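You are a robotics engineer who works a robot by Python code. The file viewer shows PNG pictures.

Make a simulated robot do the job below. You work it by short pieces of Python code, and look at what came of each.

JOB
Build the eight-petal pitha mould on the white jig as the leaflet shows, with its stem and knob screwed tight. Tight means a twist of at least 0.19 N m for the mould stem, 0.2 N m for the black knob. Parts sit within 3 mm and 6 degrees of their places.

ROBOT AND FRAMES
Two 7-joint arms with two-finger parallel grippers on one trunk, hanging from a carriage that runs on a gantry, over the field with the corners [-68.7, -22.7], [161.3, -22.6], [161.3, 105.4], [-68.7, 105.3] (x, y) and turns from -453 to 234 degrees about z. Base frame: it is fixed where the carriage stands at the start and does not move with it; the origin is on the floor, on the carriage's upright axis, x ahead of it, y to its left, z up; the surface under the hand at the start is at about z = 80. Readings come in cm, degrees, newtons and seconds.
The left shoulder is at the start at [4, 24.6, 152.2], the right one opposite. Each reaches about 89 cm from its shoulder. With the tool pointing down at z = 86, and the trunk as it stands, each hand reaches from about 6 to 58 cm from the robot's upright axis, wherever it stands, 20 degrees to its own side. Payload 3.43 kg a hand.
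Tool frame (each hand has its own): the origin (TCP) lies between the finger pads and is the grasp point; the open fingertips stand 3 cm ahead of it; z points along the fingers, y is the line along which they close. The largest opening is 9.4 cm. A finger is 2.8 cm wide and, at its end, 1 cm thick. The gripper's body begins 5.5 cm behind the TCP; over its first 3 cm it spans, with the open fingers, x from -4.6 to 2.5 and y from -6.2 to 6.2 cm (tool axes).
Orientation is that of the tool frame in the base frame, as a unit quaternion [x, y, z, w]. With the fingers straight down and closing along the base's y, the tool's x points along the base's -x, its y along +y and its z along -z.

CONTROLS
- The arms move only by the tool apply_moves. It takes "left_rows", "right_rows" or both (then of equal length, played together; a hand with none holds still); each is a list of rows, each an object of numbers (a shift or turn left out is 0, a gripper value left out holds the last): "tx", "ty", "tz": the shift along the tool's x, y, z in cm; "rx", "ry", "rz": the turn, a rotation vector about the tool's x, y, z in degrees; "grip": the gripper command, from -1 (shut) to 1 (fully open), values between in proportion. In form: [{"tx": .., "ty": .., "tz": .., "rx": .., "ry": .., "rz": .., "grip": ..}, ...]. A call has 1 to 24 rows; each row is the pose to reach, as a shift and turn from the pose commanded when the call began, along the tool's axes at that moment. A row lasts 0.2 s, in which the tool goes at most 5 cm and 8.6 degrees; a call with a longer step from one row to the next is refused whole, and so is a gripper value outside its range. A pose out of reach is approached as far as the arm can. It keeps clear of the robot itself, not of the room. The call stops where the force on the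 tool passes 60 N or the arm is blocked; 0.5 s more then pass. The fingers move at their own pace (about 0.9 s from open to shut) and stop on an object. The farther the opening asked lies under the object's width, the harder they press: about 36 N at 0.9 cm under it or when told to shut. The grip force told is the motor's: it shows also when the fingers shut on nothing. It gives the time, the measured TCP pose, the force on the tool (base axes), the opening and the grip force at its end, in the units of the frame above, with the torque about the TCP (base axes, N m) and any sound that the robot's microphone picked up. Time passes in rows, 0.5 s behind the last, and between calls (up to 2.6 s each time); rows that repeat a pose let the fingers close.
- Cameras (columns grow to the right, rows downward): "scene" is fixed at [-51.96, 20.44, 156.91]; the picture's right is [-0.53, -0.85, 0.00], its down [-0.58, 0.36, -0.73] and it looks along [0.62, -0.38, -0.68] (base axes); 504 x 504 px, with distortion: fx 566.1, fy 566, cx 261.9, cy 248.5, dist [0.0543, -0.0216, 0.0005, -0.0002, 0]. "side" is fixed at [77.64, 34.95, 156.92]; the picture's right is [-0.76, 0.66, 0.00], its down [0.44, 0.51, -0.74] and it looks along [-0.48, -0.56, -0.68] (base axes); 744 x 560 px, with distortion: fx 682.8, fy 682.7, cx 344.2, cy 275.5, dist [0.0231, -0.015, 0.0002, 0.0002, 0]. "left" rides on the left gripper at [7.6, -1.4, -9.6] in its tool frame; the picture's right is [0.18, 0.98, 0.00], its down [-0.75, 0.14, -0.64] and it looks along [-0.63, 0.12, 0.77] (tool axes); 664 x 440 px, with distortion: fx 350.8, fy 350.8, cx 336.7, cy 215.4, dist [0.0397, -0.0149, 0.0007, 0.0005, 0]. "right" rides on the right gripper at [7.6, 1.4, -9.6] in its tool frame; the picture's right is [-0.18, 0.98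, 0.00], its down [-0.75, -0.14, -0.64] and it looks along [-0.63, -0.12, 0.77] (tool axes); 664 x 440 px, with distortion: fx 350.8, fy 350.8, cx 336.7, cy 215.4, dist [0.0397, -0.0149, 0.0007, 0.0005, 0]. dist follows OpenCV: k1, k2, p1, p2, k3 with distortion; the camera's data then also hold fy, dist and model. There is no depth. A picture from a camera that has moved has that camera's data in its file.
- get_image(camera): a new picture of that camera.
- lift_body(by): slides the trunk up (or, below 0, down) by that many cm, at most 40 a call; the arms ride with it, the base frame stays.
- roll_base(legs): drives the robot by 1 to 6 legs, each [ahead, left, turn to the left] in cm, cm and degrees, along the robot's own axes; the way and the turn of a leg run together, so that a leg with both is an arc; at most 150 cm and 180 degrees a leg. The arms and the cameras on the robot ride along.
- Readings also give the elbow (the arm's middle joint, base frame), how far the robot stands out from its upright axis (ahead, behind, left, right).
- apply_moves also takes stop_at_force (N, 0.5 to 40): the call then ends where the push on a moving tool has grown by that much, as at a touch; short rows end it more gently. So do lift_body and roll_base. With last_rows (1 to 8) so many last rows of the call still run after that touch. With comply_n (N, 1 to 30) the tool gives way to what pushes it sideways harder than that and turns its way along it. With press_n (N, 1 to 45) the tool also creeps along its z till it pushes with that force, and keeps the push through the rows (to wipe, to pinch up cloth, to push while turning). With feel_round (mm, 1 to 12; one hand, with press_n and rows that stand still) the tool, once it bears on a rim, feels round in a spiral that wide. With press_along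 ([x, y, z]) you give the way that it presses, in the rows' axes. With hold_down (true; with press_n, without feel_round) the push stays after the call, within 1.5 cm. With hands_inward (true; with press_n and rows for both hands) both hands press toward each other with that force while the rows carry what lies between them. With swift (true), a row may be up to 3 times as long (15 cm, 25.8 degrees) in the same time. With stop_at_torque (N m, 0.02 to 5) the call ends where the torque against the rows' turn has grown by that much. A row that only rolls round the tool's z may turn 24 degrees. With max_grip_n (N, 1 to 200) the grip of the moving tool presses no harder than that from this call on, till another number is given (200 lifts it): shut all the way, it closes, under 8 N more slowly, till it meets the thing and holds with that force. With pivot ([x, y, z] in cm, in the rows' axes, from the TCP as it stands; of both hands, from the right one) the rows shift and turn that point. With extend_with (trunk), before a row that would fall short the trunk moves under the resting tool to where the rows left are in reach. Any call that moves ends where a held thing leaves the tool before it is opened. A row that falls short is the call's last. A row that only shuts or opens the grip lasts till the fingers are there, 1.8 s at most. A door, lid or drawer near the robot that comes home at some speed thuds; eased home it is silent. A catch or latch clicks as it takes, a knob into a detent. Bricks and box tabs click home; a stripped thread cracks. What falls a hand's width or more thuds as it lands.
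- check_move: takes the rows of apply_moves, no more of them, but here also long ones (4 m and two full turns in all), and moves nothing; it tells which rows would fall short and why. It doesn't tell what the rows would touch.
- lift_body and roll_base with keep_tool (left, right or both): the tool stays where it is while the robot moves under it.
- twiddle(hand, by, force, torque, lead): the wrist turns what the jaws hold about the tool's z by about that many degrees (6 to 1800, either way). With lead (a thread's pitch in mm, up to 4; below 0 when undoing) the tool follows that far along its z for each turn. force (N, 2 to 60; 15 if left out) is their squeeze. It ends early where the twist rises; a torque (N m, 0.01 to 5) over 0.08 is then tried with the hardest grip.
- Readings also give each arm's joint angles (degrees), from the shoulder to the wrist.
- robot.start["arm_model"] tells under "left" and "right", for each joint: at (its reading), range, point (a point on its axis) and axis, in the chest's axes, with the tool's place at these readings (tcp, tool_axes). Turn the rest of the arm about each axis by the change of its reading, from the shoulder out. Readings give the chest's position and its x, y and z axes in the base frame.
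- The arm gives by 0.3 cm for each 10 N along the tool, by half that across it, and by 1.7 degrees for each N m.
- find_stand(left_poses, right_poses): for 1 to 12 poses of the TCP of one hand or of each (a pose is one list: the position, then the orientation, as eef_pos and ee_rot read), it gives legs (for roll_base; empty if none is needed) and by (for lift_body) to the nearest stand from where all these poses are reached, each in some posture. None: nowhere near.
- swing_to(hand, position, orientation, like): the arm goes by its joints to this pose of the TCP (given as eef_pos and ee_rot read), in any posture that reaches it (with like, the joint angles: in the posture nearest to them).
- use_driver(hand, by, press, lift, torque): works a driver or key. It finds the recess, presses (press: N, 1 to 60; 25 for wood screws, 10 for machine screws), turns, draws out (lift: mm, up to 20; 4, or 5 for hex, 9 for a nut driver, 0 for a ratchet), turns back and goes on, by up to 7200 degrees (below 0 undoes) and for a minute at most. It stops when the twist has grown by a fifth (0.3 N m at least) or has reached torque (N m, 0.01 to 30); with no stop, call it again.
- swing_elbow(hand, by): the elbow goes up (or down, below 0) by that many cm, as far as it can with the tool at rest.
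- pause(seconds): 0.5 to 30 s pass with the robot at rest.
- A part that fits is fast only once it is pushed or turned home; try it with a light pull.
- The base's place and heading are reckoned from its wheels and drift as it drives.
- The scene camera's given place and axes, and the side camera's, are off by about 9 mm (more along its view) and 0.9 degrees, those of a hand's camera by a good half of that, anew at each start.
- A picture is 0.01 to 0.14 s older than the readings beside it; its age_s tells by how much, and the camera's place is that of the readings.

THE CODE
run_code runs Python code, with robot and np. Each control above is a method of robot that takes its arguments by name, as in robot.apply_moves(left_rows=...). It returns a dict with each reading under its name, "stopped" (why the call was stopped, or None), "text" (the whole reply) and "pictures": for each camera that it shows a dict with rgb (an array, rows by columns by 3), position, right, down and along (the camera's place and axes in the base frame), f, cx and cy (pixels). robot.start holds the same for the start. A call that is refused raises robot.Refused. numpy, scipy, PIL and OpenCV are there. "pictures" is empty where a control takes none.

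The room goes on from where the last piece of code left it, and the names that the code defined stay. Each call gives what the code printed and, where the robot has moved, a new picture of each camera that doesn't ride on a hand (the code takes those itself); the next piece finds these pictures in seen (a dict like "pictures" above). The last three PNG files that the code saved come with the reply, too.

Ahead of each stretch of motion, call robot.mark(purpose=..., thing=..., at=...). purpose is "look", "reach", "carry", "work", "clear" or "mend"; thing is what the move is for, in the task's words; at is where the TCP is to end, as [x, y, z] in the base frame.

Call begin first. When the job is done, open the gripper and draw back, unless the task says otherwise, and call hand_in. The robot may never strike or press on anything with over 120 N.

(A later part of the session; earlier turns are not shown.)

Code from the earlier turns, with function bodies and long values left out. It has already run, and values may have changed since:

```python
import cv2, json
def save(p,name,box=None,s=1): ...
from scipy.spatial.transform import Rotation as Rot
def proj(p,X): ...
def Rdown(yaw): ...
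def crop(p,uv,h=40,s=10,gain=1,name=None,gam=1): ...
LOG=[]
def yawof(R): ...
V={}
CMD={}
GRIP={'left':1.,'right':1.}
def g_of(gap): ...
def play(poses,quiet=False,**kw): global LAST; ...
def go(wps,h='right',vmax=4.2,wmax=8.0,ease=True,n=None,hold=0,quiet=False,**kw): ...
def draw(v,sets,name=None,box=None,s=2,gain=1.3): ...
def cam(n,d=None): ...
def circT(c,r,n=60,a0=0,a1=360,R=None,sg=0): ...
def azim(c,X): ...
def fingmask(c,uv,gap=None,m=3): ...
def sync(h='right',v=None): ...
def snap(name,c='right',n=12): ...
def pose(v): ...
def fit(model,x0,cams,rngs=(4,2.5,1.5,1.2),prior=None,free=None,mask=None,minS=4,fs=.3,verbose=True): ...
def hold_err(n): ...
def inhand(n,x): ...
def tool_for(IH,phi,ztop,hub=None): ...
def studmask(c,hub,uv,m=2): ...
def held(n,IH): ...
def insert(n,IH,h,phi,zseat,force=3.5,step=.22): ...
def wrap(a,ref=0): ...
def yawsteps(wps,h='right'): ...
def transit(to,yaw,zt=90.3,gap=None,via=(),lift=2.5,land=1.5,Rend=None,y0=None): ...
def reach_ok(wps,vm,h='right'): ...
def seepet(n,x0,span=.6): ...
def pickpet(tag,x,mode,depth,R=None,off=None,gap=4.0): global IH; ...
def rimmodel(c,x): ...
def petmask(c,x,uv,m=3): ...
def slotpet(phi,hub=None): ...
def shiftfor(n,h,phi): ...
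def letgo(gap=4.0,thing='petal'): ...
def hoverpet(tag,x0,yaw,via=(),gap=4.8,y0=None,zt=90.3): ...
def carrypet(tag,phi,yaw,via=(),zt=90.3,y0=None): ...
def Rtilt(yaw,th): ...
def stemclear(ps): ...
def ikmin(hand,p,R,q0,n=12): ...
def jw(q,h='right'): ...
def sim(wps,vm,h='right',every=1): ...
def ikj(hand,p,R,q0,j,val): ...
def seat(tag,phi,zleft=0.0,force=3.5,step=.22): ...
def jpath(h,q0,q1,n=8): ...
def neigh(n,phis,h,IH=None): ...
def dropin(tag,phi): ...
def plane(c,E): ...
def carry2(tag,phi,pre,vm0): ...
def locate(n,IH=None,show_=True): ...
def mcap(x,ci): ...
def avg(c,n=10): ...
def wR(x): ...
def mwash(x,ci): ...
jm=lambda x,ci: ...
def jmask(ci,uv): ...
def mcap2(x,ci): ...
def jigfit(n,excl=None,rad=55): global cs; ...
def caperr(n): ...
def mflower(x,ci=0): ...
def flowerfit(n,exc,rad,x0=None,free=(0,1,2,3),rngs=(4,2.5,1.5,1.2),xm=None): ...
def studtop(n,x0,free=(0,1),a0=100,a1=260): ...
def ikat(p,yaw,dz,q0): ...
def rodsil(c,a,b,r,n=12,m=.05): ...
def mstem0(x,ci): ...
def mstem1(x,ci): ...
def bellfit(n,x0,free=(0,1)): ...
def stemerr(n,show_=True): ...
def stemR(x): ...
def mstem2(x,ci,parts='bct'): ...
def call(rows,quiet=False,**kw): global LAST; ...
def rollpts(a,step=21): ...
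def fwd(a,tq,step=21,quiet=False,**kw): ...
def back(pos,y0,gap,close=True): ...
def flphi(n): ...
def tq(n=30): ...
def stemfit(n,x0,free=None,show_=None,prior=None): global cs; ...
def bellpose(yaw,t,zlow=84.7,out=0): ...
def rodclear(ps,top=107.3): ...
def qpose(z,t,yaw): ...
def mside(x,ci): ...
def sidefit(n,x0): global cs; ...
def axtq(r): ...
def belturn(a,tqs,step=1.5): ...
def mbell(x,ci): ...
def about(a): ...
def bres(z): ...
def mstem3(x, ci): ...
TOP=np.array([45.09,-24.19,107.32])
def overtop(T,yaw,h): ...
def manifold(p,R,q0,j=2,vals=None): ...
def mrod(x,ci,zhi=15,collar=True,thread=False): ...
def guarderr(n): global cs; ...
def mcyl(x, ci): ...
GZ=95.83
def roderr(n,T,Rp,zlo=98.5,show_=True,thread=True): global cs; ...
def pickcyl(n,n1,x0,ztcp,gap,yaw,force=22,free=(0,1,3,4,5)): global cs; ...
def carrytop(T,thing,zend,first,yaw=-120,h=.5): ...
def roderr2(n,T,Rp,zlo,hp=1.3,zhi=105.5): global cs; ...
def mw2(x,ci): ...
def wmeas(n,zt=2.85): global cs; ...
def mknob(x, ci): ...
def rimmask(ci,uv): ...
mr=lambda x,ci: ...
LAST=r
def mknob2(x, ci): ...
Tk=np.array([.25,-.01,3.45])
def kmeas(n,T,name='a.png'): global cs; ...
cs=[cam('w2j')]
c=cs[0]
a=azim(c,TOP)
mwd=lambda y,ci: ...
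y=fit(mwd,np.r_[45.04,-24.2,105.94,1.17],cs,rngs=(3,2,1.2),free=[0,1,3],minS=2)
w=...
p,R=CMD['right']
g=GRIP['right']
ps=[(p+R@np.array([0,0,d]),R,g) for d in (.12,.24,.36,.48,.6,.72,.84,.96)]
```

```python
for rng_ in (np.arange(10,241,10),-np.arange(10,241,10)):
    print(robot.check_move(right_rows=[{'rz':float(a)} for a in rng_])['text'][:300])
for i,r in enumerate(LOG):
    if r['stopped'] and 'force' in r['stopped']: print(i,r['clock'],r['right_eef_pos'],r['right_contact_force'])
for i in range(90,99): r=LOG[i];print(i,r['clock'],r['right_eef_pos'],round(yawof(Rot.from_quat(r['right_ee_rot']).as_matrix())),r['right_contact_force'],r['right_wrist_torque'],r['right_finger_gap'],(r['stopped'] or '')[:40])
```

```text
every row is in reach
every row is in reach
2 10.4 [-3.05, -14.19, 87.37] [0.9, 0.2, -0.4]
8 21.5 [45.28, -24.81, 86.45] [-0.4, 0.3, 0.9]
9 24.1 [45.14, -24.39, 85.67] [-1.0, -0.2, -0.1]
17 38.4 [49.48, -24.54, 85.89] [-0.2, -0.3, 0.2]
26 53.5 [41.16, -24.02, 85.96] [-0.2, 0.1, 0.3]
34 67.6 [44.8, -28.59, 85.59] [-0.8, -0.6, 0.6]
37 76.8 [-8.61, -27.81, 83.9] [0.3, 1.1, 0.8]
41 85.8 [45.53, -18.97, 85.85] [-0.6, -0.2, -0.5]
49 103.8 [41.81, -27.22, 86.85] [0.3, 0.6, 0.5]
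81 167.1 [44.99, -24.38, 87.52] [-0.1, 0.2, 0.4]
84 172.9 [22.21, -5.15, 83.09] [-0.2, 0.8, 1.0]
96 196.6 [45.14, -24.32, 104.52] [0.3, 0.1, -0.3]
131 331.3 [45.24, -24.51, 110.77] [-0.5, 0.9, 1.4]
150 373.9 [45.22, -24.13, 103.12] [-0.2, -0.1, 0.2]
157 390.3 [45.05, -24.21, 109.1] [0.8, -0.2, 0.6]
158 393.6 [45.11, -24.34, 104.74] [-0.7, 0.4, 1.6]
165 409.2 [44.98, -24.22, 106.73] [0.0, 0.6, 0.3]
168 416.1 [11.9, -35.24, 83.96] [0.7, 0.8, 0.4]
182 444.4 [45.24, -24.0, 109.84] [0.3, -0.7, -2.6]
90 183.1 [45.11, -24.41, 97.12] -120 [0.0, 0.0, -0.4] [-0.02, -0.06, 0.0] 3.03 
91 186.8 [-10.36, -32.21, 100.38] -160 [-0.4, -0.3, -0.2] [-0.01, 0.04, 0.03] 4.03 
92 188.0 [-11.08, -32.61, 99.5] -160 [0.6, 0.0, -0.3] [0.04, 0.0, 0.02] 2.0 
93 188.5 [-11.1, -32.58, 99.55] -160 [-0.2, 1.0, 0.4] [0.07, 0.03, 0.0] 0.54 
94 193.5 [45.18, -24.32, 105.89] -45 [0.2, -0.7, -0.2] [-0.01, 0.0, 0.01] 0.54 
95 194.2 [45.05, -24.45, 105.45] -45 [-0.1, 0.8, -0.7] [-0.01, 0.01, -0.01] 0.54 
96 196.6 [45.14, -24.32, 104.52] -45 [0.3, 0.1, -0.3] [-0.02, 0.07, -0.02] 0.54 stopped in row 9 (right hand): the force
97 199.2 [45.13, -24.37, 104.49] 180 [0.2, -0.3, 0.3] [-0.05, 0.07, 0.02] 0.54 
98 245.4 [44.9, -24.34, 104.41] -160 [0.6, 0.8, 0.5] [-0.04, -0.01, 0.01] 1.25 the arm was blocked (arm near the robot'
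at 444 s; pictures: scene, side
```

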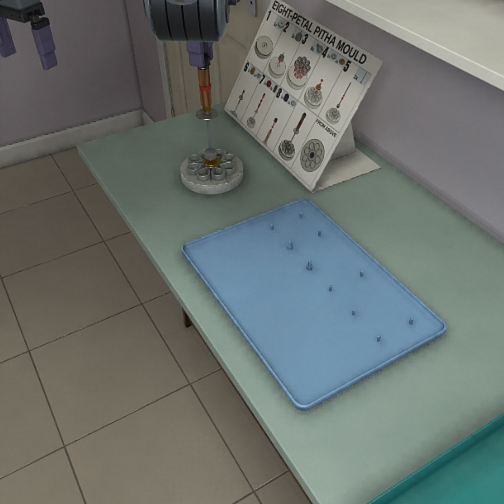

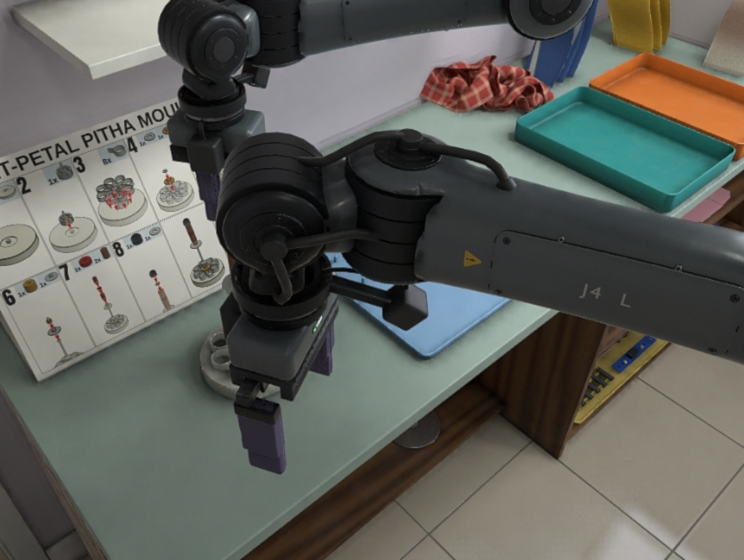

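```python
p,R=CMD['right'];piv=np.array([.235,-.012,0.])
robot.mark(purpose='work',thing='black knob',at=[45.05,-24.2,109.55])
A=200.
try:
    r=call([{'rz':float(b),'grip':-1} for b in rollpts(A,16)],stop_at_torque=.12,press_n=3,pivot=[float(a) for a in piv])
except robot.Refused as ex:
    print('refused',ex);A=190.
    r=call([{'rz':float(b),'grip':-1} for b in rollpts(A,8.3)],stop_at_torque=.12,press_n=3,pivot=[float(a) for a in piv])
sync('right');print(LAST['right_elbow'])
def kpic(n,T,name='a.png'):
    global cs
    v=snap(n);cs=[cam(n)];c=cs[0];p,R=pose(v);b=p+R@T
    x=fit(mknob2,[*b,1.398,1.46,1.337],cs,rngs=(4,2,1.2),free=[0,1],mask=lambda ci,uv:fingmask(c,uv,m=0),minS=2)
    print('tcp',p.round(3),'knob',x[:3].round(3),'in tool',(R.T@(x[:3]-p)).round(3))
    draw(c,[proj(c,np.vstack([k[0] for k in mknob2(x,0)]))],name,(270,20,400,190),5,1.6);return x
xk7=kpic('k7',Tk)
```

```text
t=447.6 stopped=stopped in row 14 (right hand): the arm was blocked (arm near the robot's body); the commanded pose is now the measured one
 right pos=[44.91, -24.29, 109.85] yaw=-140.12 z=[ 0.001 -0.002 -1.   ] F=[-0.2, -0.7, 0.3] T=[-0.02, 0.0, -0.06] gap=2.58 gf=28.3 q=[13.7, -9.2, -37.1, 75.4, 29.9, -92.0, 87.6] 
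  ["right joints allow a turn about the tool's z of: [0.0, -360.0]", 'stops so far: 3, the hardest at 66 N', "stopped in row 14 (right hand): the arm was blocked (arm near the robot's body); the commanded pose is now the measured one"]
[13.99, -7.14, 130.93]
fit [ 45.09  -24.065 106.383   1.398   1.46    1.337] n 71 med 0.238
tcp [ 44.916 -24.228 109.833] knob [ 45.09  -24.065 106.383] in tool [ 0.239 -0.019  3.45 ]
at 448 s; pictures: scene, side, a.png
```

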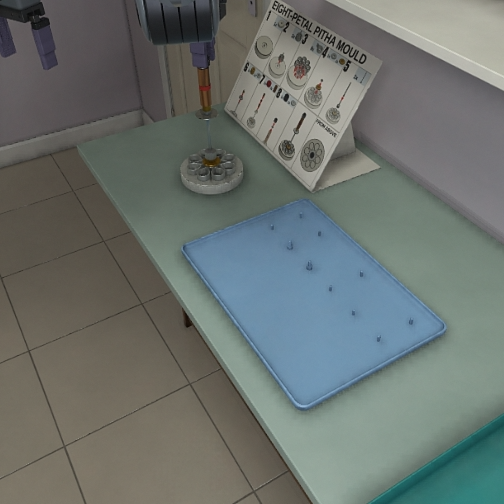

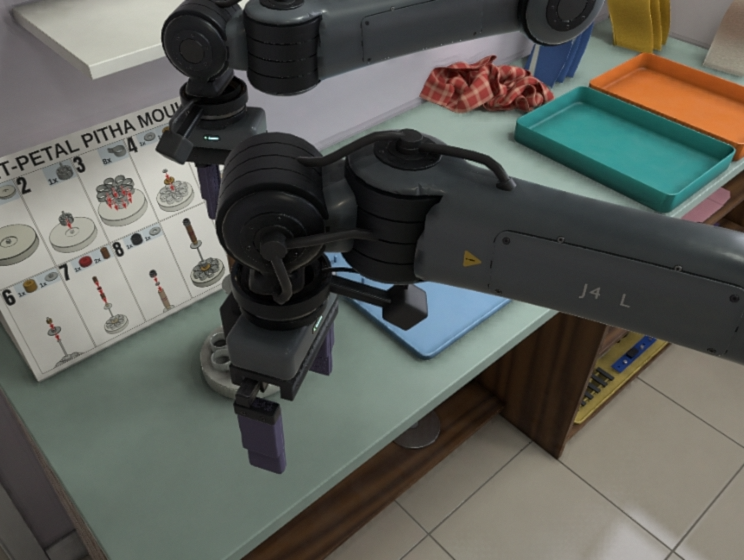

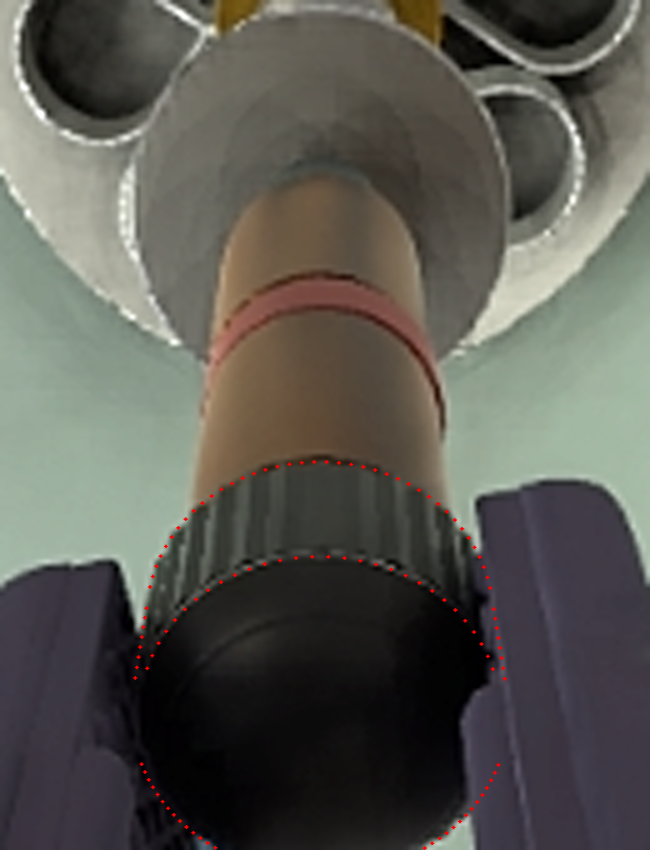

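```python
SK=np.array([45.08,-24.17,109.45])
def backrows(pos,y0,gap,yfrom):
    p,R=CMD['right'];d=R.T@(np.array(pos)-p);g=g_of(gap);A=y0-yfrom
    sh={'tx':float(d[0]),'ty':float(d[1]),'tz':float(d[2])}
    rows=[{'grip':g},{**sh,'rz':-6.,'grip':g}]+[{**sh,'rz':float(-6-a),'grip':g} for a in rollpts(A-6,22)]
    rows+=[dict(rows[-1]),{**rows[-1],'grip':-1}]
    return rows
y_=yawof(CMD['right'][1]);print(y_)
rows=backrows(SK,170,3.7,y_);print(len(rows),robot.check_move(right_rows=rows)['text'])
r2=rows[1:-2:2]+[rows[-1]];r2+=[{**rows[-1],'rz':rows[-1]['rz']+a} for a in np.arange(22.5,271,22.5)]
print(len(r2),robot.check_move(right_rows=r2)['text'])
```

```text
-140.0744589601589
19 every row is in reach
21 every row is in reach
at 448 s; pictures: scene, side
```

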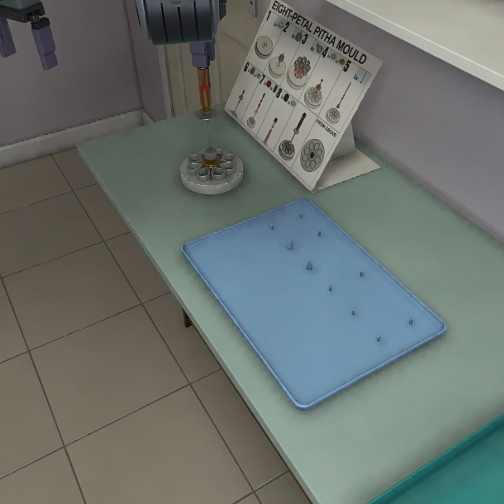

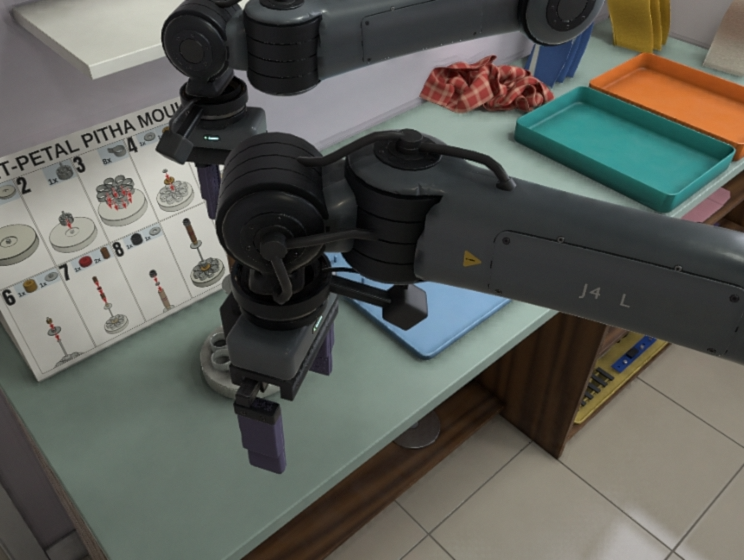

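```python
rows=backrows(SK,170,3.9,y_)[:-2]
Rprev=CMD['right'][1]
r=call(rows);print(LAST['right_elbow'])
if r['stopped']: sync('right')
else: CMD['right']=[SK.copy(),Rprev@Rot.from_euler('z',rows[-1]['rz'],degrees=True).as_matrix()]
xk8=kpic('k8',np.array([0,0,3.1]))
```

```text
t=451.7 stopped=None
 right pos=[45.11, -24.25, 109.56] yaw=170.36 z=[ 0.004 -0.    -1.   ] F=[0.1, -0.7, -0.2] T=[0.03, 0.0, -0.03] gap=3.87 gf=0.0 q=[25.3, -6.9, -27.8, 62.7, -72.4, -83.7, -130.5] 
  ["right joints allow a turn about the tool's z of: [200.0, -120.0]", 'stops so far: 3, the hardest at 66 N']
[15.62, -13.63, 133.28]
fit [ 45.043 -24.185 106.42    1.398   1.46    1.337] n 112 med 0.244
tcp [ 45.136 -24.259 109.52 ] knob [ 45.043 -24.185 106.42 ] in tool [-0.118 -0.055  3.1  ]
at 452 s; pictures: scene, side, a.png
```

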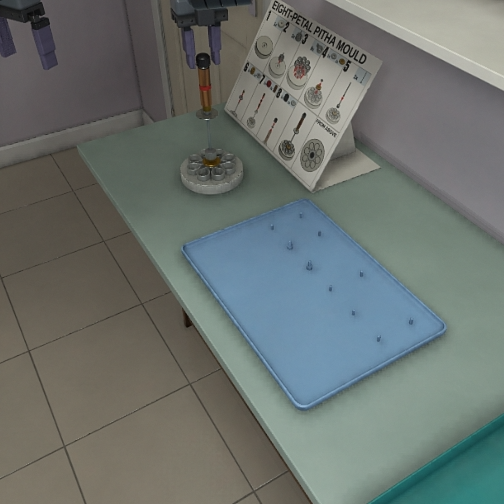

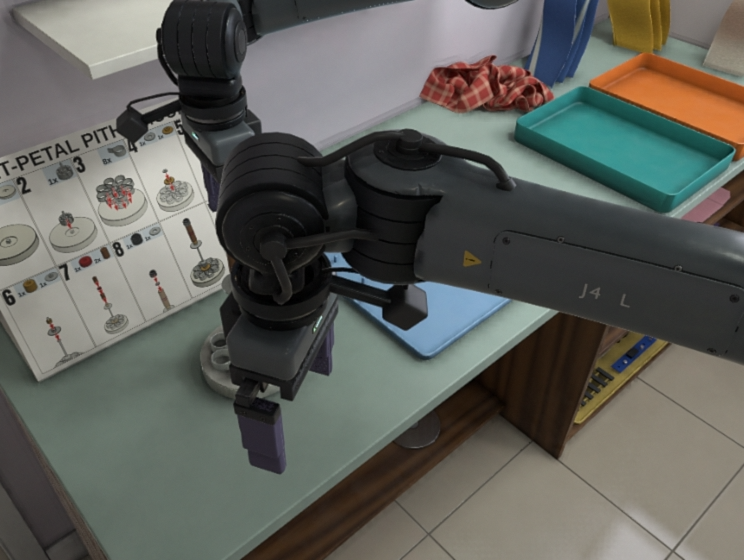

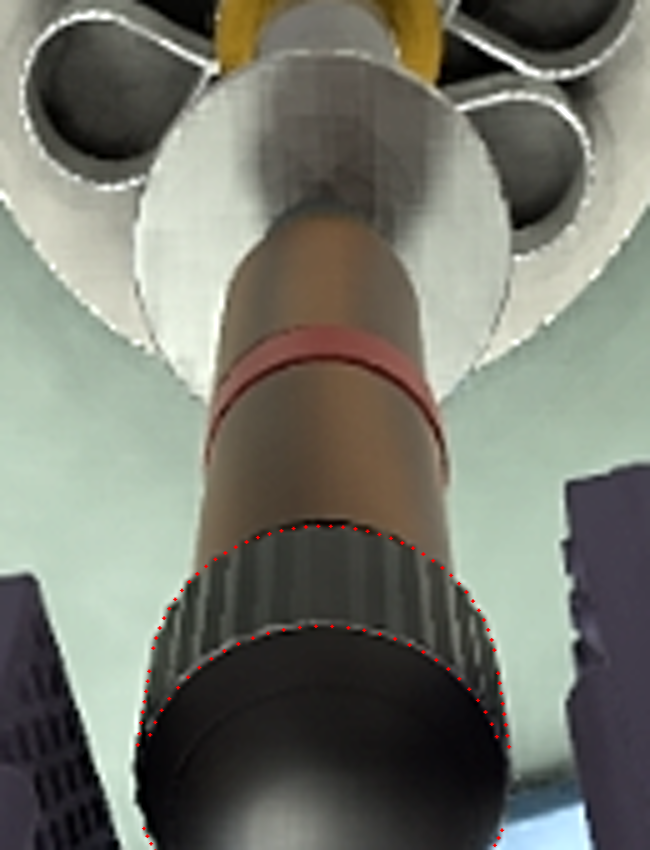

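```python
r=call([{'grip':-1}],max_grip_n=16)
r=fwd(270,.1);print(LAST['right_elbow'])
xk9=kpic('k9',np.array([0,0,3.15]))
```

```text
t=452.9 stopped=None
 right pos=[45.09, -24.15, 109.52] yaw=169.90 z=[ 0.004 -0.    -1.   ] F=[0.1, 0.3, 1.1] T=[0.0, -0.01, 0.03] gap=2.62 gf=13.7 q=[25.1, -6.9, -27.7, 63.0, -72.6, -83.9, -130.2] 
  ["right joints allow a turn about the tool's z of: [200.0, -120.0]", 'stops so far: 3, the hardest at 66 N']
t=456.0 stopped=None
 right pos=[45.11, -24.23, 109.36] yaw=-100.14 z=[ 0.  0. -1.] F=[-0.1, 0.8, -0.4] T=[0.01, -0.02, 0.04] gap=2.62 gf=13.4 q=[13.3, -9.0, -35.2, 75.3, 20.1, -91.4, 55.7] 
  ["right joints allow a turn about the tool's z of: [0.0, -360.0]", 'stops so far: 3, the hardest at 66 N']
[13.57, -7.09, 130.75]
fit [ 45.037 -24.267 106.218   1.398   1.46    1.337] n 71 med 0.291
tcp [ 45.067 -24.233 109.368] knob [ 45.037 -24.267 106.218] in tool [-0.043 -0.022  3.15 ]
at 456 s; pictures: scene, side, a.png
```

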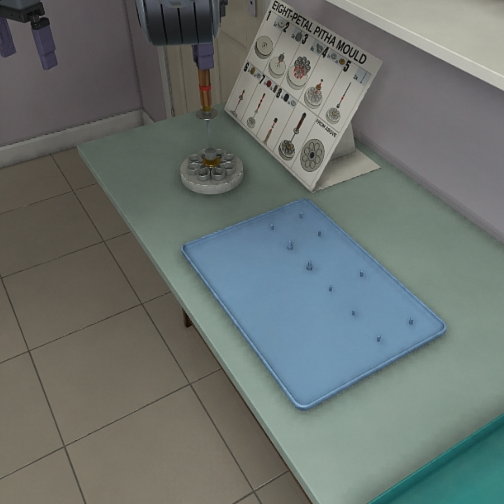

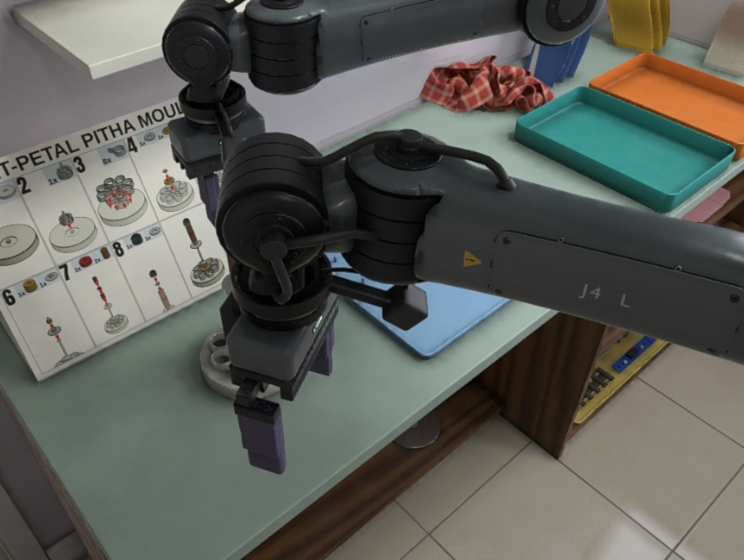

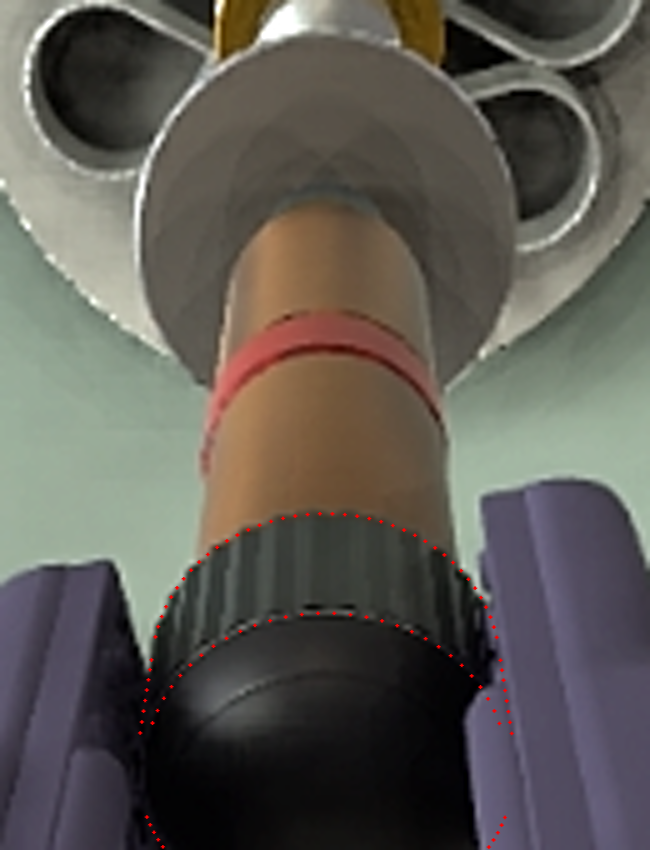

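```python
def kstroke(y0=150,A=250,tq=.1,step=21):
    y_=yawof(CMD['right'][1]);y_=wrap(y_,25)
    rows=backrows(SK,y0,3.7,y_);Rprev=CMD['right'][1]
    r=call(rows,quiet=True)
    print('grip',r['clock'],r['right_eef_pos'],r['right_contact_force'],r['right_wrist_torque'],r['right_finger_gap'],r['right_gripper_force'],r['right_elbow'],r['stopped'])
    if r['stopped']: sync('right');return r
    CMD['right']=[SK.copy(),Rprev@Rot.from_euler('z',rows[-1]['rz'],degrees=True).as_matrix()]
    return fwd(A,tq,step)
for i in range(2):
    r=kstroke()
    if r['stopped']:break
xk10=kpic('k10',np.array([0,0,3.25]))
```

```text
grip 460.8 [45.1, -24.21, 109.37] [0.1, 0.6, 1.0] [-0.01, -0.02, 0.0] 2.72 13.8 [14.96, -13.22, 133.3] None
t=463.9 stopped=None
 right pos=[45.07, -24.13, 109.36] yaw=-99.98 z=[ 0.004 -0.002 -1.   ] F=[0.2, 0.1, 0.2] T=[-0.02, -0.03, -0.05] gap=2.72 gf=14.2 q=[13.3, -9.3, -36.2, 74.9, 25.8, -91.0, 50.7] 
  ["right joints allow a turn about the tool's z of: [0.0, -360.0]", 'stops so far: 3, the hardest at 66 N']
grip 469.4 [45.06, -24.33, 109.55] [0.0, 0.2, 0.4] [0.03, 0.04, -0.02] 2.61 13.4 [15.19, -13.24, 133.12] None
t=473.1 stopped=None
 right pos=[45.24, -24.29, 109.41] yaw=-99.98 z=[-0.    -0.003 -1.   ] F=[0.8, -0.2, 0.5] T=[0.01, 0.03, -0.01] gap=2.61 gf=13.8 q=[13.5, -9.2, -35.7, 74.9, 22.1, -91.2, 53.9] 
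  ["right joints allow a turn about the tool's z of: [0.0, -360.0]", 'stops so far: 3, the hardest at 66 N']
fit [ 45.133 -24.321 106.102   1.398   1.46    1.337] n 78 med 0.265
tcp [ 45.184 -24.198 109.352] knob [ 45.133 -24.321 106.102] in tool [-0.122 -0.026  3.25 ]
at 473 s; pictures: scene, side, a.png
```

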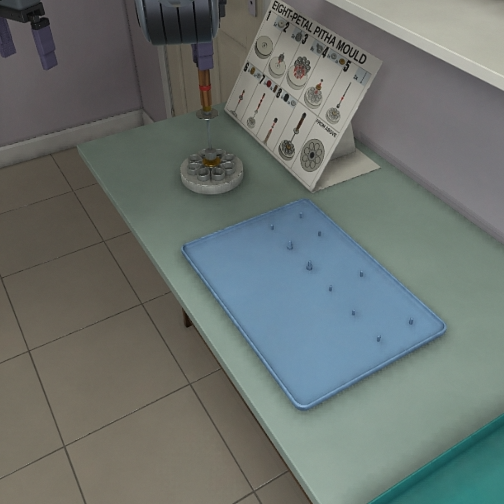

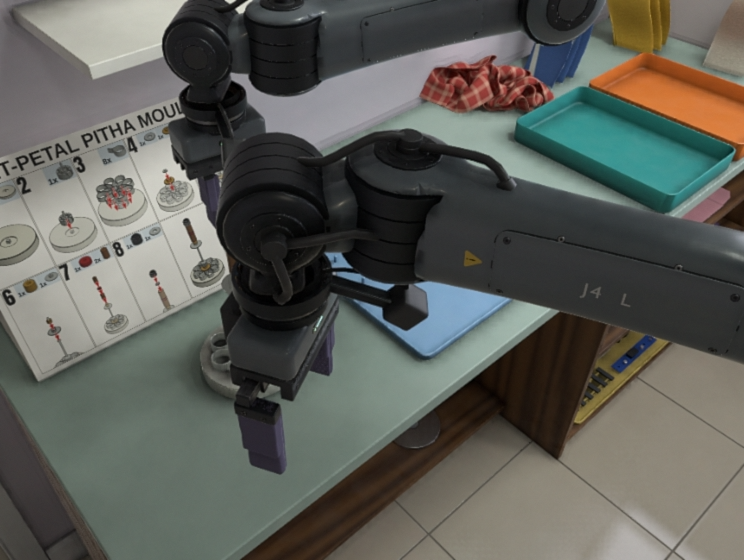

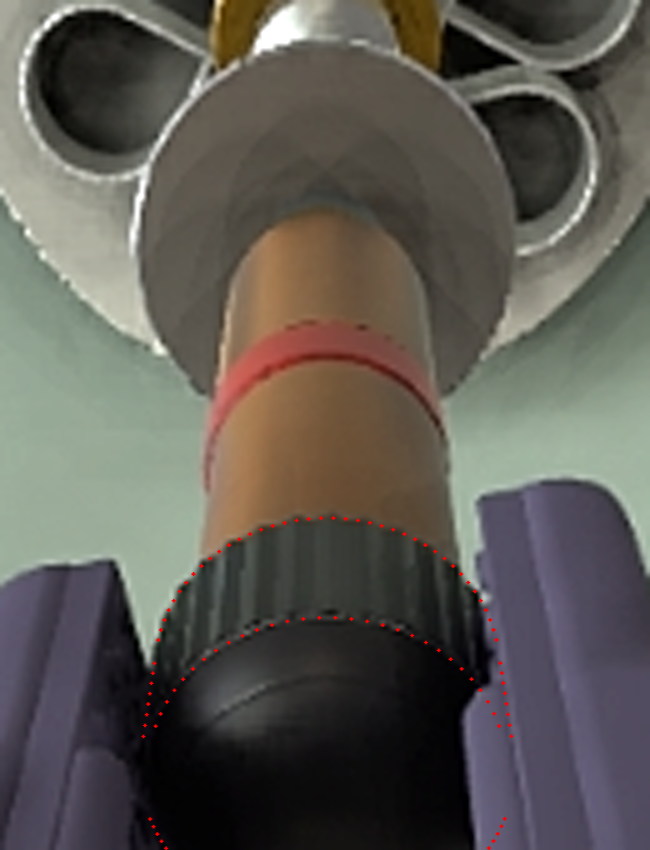

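```python
def kheight(n,zr=None,show_=False):
    global cs
    cs=[cam(n)];c=cs[0];a=azim(c,TOP);p,R=pose(V[n])
    mg=lambda x,ci:[circT((x[0],x[1],GZ),2.395,30,a+65,a+115),circT((x[0],x[1],GZ),2.395,30,a-115,a-65),circT((x[0],x[1],GZ-.1),2.395,24,a-60,a+60)]
    g=fit(mg,TOP[:2],cs,rngs=(6,4,2,1.2),mask=lambda ci,uv:uv[:,1]>2,verbose=False)
    mk=lambda x,ci:mknob2(np.array([x[0],x[1],x[2],1.398,1.46,1.337]),ci)[:2]
    mw=lambda x,ci:[circT((x[0],x[1],x[2]),1.14,30,a-55,a+55)]
    best=[]
    # lateral from sides, along-view from the guard
    ey=R[:2,1]
    f=lambda z,ci:mk([*(g+ey*z[0]),z[1]],ci)
    z=fit(f,[0,106.3],cs,rngs=(5,3,2,1.2),mask=lambda ci,uv:fingmask(c,uv,m=0),minS=2,verbose=False)
    f2=lambda y,ci:mw([*(g+ey*y[0]),y[1]],ci)
    y=fit(f2,[0,102.05 if zr is None else zr],cs,rngs=(2,1.2),minS=2,verbose=False)
    print(n,'yaw',round(yawof(R)),'guard',g.round(3),'knob dy,zb',z.round(3),'wood bottom',y.round(3),'diff',round(z[1]-y[1],3))
    return draw(c,[proj(c,np.vstack([k[0] for k in f(z,0)+f2(y,0)+mg(g,0)]))],None,(285,20,385,170),4,1.6)
ims=[kheight(n,101.9) for n in ['k6','k7','k8','k9','k10']]
save(np.hstack(ims[:5]),'a.png')
```

```text
k6 yaw 35 guard [ 45.013 -24.122] knob dy,zb [ -0.031 106.458] wood bottom [ -0.016 102.022] diff 4.436
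k7 yaw -140 guard [ 45.143 -24.051] knob dy,zb [ -0.012 106.498] wood bottom [  0.001 102.267] diff 4.231
k8 yaw 170 guard [ 45.023 -24.15 ] knob dy,zb [  0.025 106.372] wood bottom [  0.032 102.012] diff 4.36
k9 yaw -100 guard [ 45.11  -24.201] knob dy,zb [ -0.046 106.381] wood bottom [ -0.03  102.154] diff 4.228
k10 yaw -100 guard [ 45.167 -24.222] knob dy,zb [  0.005 106.317] wood bottom [  0.008 102.227] diff 4.089
at 473 s; pictures: a.png
```

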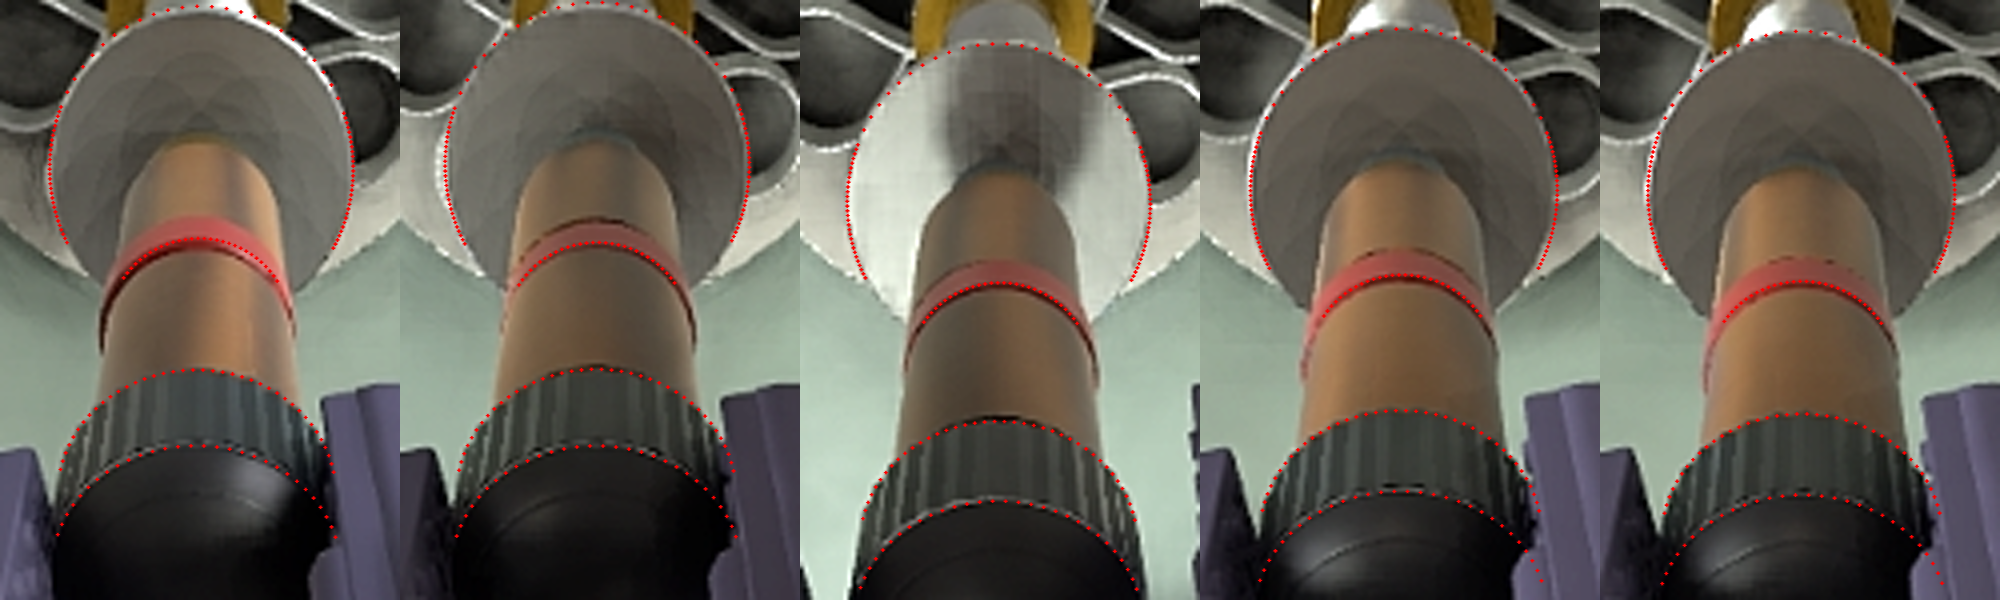

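```python
for i in range(2):
    r=kstroke()
    if r['stopped']:break
v=snap('k11');save(kheight('k11',102.1),'a.png')
```

```text
grip 478.9 [45.21, -24.27, 109.53] [-0.4, 1.4, 2.9] [0.05, 0.02, 0.02] 2.69 13.4 [15.25, -13.1, 133.63] None
t=481.8 stopped=None
 right pos=[45.09, -24.2, 109.45] yaw=-100.30 z=[-0.002 -0.001 -1.   ] F=[-0.5, 0.6, 0.3] T=[0.07, -0.02, 0.02] gap=2.69 gf=13.1 q=[13.6, -9.4, -36.3, 74.7, 26.2, -91.4, 50.8] 
  ["right joints allow a turn about the tool's z of: [0.0, -360.0]", 'stops so far: 3, the hardest at 66 N']
grip 487.4 [45.08, -24.17, 109.42] [-0.3, -0.9, 0.0] [0.04, 0.0, 0.01] 2.63 14.4 [15.4, -13.24, 133.15] None
t=490.6 stopped=stopped in row 12 (right hand): the torque grew by the amount asked; the commanded pose is now the measured one
 right pos=[45.17, -24.22, 109.44] yaw=-79.70 z=[ 0.003 -0.003 -1.   ] F=[0.1, 0.0, 0.2] T=[0.0, -0.02, -0.03] gap=2.62 gf=13.7 q=[13.2, -9.0, -35.5, 75.2, 20.7, -91.1, 34.8] 
  ["right joints allow a turn about the tool's z of: [0.0, -360.0]", 'stops so far: 3, the hardest at 66 N', 'stopped in row 12 (right hand): the torque grew by the amount asked; the commanded pose is now the measured one']
k11 yaw -80 guard [ 45.107 -24.114] knob dy,zb [ -0.033 106.201] wood bottom [  0.02  102.318] diff 3.884
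at 491 s; pictures: scene, side, a.png
```

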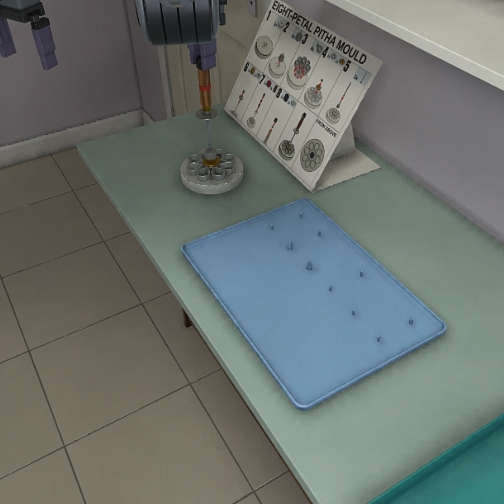

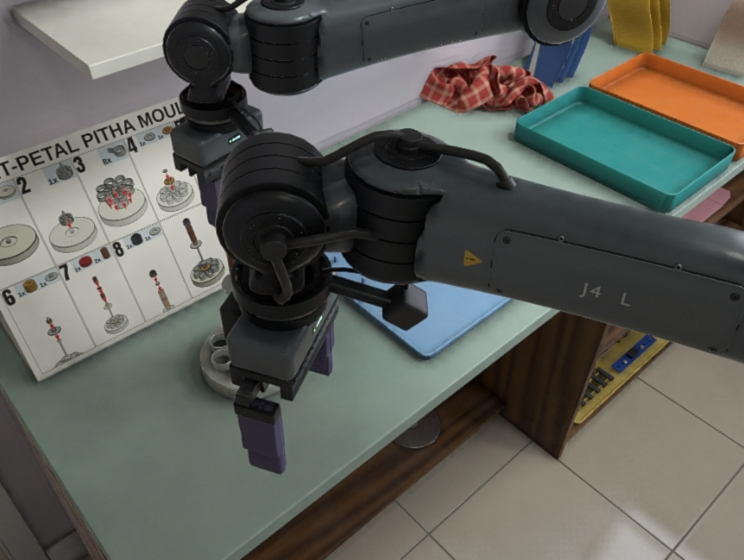

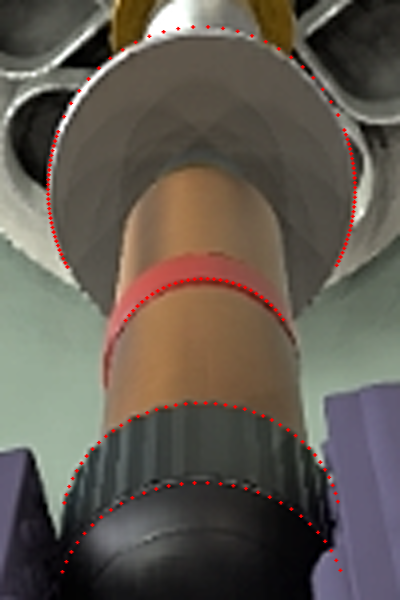

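```python
print(robot.check_move(right_rows=[{'rz':float(a)} for a in np.arange(5,61,5)])['text'])
rows=[{'grip':-1},{'grip':-1}]+[{'rz':float(b),'grip':-1} for b in np.arange(1,21)*2.0]
p,R=CMD['right']
r=call(rows,stop_at_torque=.29,max_grip_n=200)
if r['stopped']: sync('right')
else: CMD['right']=[p,R@Rot.from_euler('z',40,degrees=True).as_matrix()]
v=snap('k12');save(np.hstack([crop(V['k11'],(332,130),60,6,1.9),crop(v,(332,130),60,6,1.9)]),'a.png')
```

```text
every row is in reach
t=498.0 stopped=stopped in row 22 (right hand): the torque grew by the amount asked; the commanded pose is now the measured one
 right pos=[45.18, -24.25, 109.43] yaw=-118.92 z=[-0.002 -0.004 -1.   ] F=[0.4, -1.0, -0.6] T=[0.01, -0.07, 0.18] gap=2.53 gf=33.5 q=[13.5, -9.4, -36.0, 74.5, 24.8, -91.1, 70.6] 
  ["right joints allow a turn about the tool's z of: [0.0, -360.0]", 'stops so far: 3, the hardest at 66 N', 'stopped in row 22 (right hand): the torque grew by the amount asked; the commanded pose is now the measured one']
at 498 s; pictures: scene, side, a.png
```

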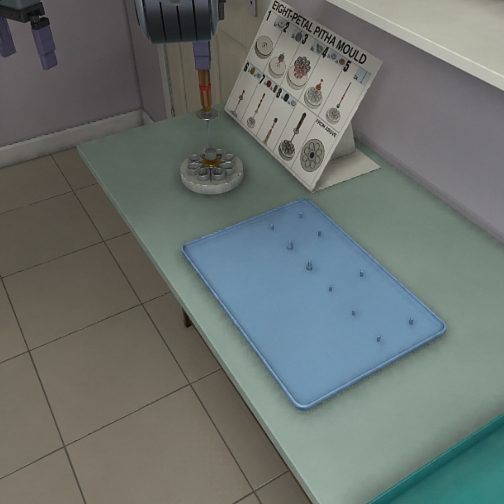

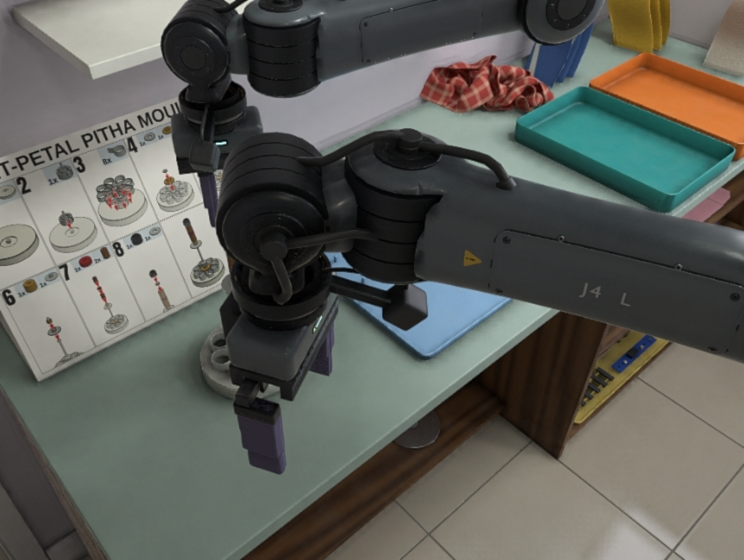

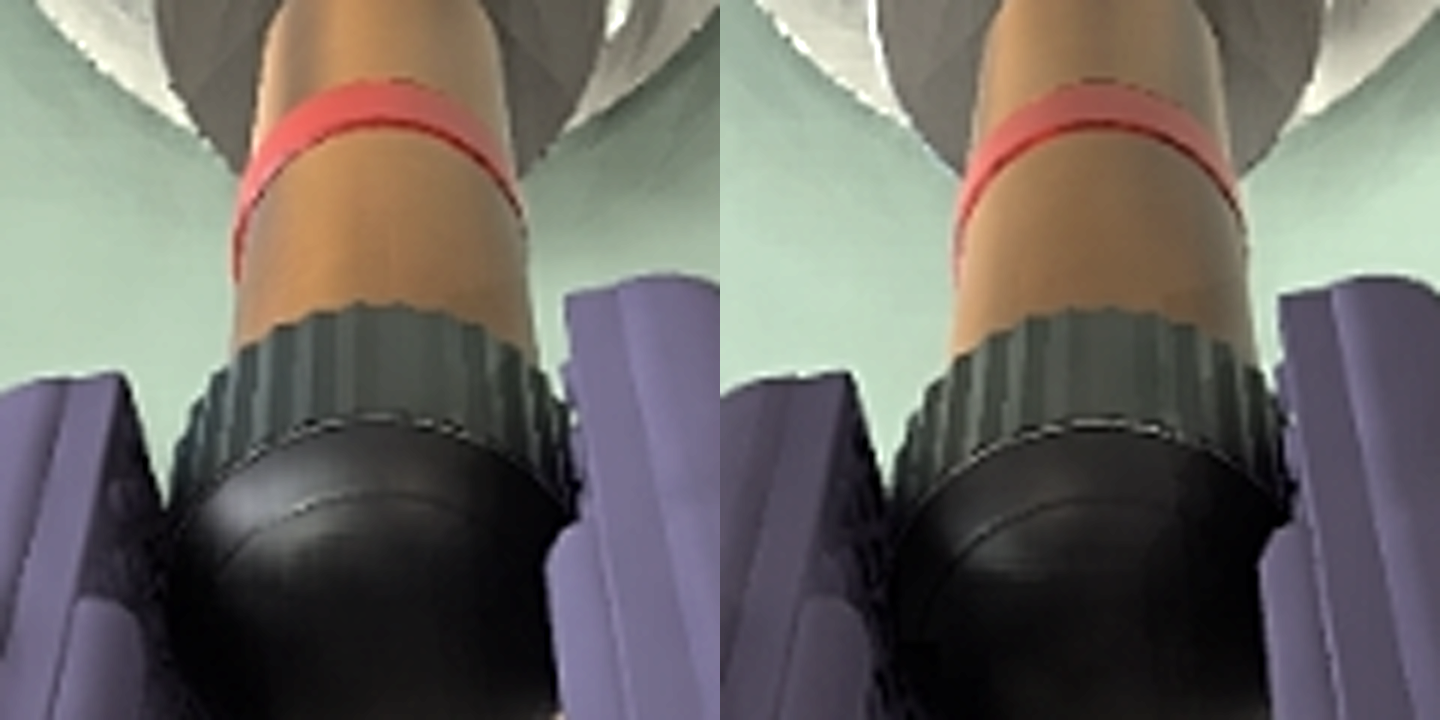

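```python
p,R=CMD['right']
r=call([{'rz':float(b),'grip':-1} for b in (2,4,6)],stop_at_torque=.18)
if r['stopped']: sync('right')
else: CMD['right']=[p,R@Rot.from_euler('z',6,degrees=True).as_matrix()]
print(r['text'])
```

```text
t=498.9 stopped=stopped in row 3 (right hand): the torque grew by the amount asked; the commanded pose is now the measured one
 right pos=[45.16, -24.26, 109.43] yaw=-120.25 z=[ 0.001 -0.002 -1.   ] F=[-0.2, 1.4, 0.2] T=[0.01, -0.02, 0.01] gap=2.53 gf=32.8 q=[13.5, -9.5, -36.1, 74.5, 25.6, -91.0, 71.4] 
  ["right joints allow a turn about the tool's z of: [0.0, -360.0]", 'stops so far: 3, the hardest at 66 N', 'stopped in row 3 (right hand): the torque grew by the amount asked; the commanded pose is now the measured one']
clock: 498.9
left_eef_pos: [58.03, 5.02, 111.94]
left_ee_rot: [0.504, 0.864, 0.0, 0.0]
left_contact_force: [-0.2, -0.4, 0.7]
left_wrist_torque: [-0.03, -0.01, -0.02]
left_finger_gap: 9.39
left_gripper_force: 0.1
left_joint angles: [-29.8, 5.8, -5.6, 124.0, 30.3, -94.4, -22.5]
left_elbow: [41.28, 36.33, 131.61]
right_eef_pos: [45.16, -24.26, 109.43]
right_ee_rot: [0.867, 0.498, 0.0, 0.001]
right_contact_force: [-0.2, 1.4, 0.2]
right_wrist_torque: [0.01, -0.02, 0.01]
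right_finger_gap: 2.53
right_gripper_force: 32.8
right_joint angles: [13.5, -9.5, -36.1, 74.5, 25.6, -91.0, 71.4]
right_elbow: [13.79, -7.05, 130.91]
right joints allow a turn about the tool's z of: [0.0, -360.0]
trunk travel left (down, up): [-77.8, 0.3]
robot x, y, heading: [22.01, 13.93, -60.6]
stands out: [49.9, 16.7, 33.3, 31.2]
chest position: [22.16, 13.87, 162.48]
chest axes: [[0.4903, -0.8715, 0.0], [0.8715, 0.4903, 0.0], [0.0, 0.0, 1.0]]
stops so far: 3, the hardest at 66 N
stopped in row 3 (right hand): the torque grew by the amount asked; the commanded pose is now the measured one
at 499 s; pictures: scene, side
```

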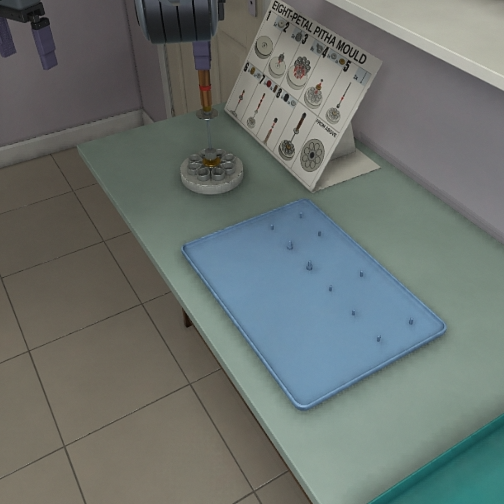

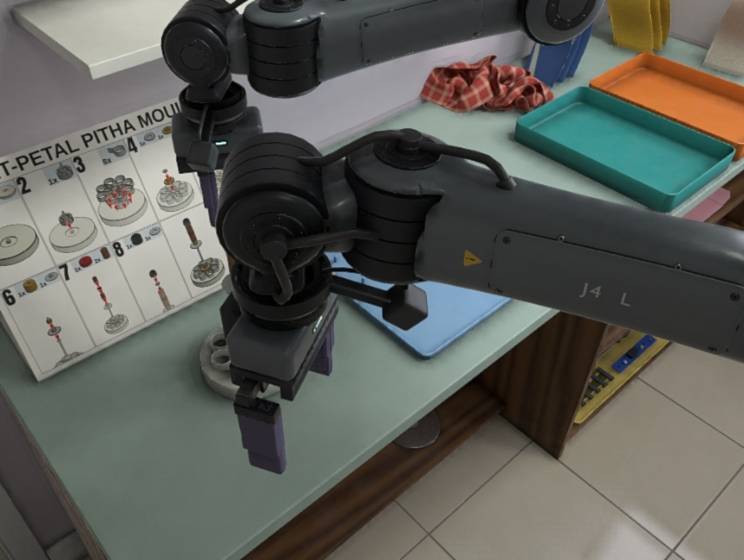

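```python
p,R=CMD['right'];CMD['right'][1]=Rdown(-120.2)
END=np.array([30.,-27.,113.])
wps=[(p+[-.3,-.5,3.0],None,None),((39.5,-27.,113.2),None,None),(END,-112,None)];vm=[1.8,3.2,4.0]
print(reach_ok(wps,vm));q=sim(wps,vm)
robot.mark(purpose='clear',thing='black knob',at=[float(a) for a in END])
r=call([{'grip':g_of(5.5)}],quiet=True);print(r['right_finger_gap'])
v=snap('k13');save(crop(v,(332,110),100,4,1.6),'a.png')
```

```text
8 every row is in reach
True
[ 45.1 -24.2 109.9] [ 14.  -9. -36.  75.  26. -92.  71.] elbow [ 14.  -7. 131.] j5 [ 40. -18. 129.]
[ 44.9 -24.5 111.4] [ 14.  -8. -37.  78.  26. -95.  71.] elbow [ 14.  -8. 131.] j5 [ 40. -19. 130.]
[ 43.8 -25.1 112.5] [ 14.  -7. -37.  81.  26. -97.  71.] elbow [ 13.  -8. 131.] j5 [ 39. -19. 131.]
[ 41.2 -26.3 112.9] [ 12.  -4. -35.  86.  26. -99.  69.] elbow [ 11.  -8. 130.] j5 [ 36. -20. 131.]
[ 38.2 -27.  113.2] [   9.   -1.  -33.   91.   25. -100.   66.] elbow [  8.  -8. 130.] j5 [ 34. -21. 131.]
[ 34.5 -27.  113.1] [   5.    2.  -30.   97.   24. -101.   62.] elbow [  6.  -6. 129.] j5 [ 30. -21. 131.]
[ 31.2 -27.  113. ] [   1.    4.  -27.  101.   22. -101.   57.] elbow [  3.  -5. 129.] j5 [ 27. -21. 131.]
[ 30. -27. 113.] [  -1.    5.  -26.  103.   22. -101.   56.] elbow [  2.  -5. 129.] j5 [ 26. -21. 131.]
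5.53
at 500 s; pictures: scene, side, a.png
```

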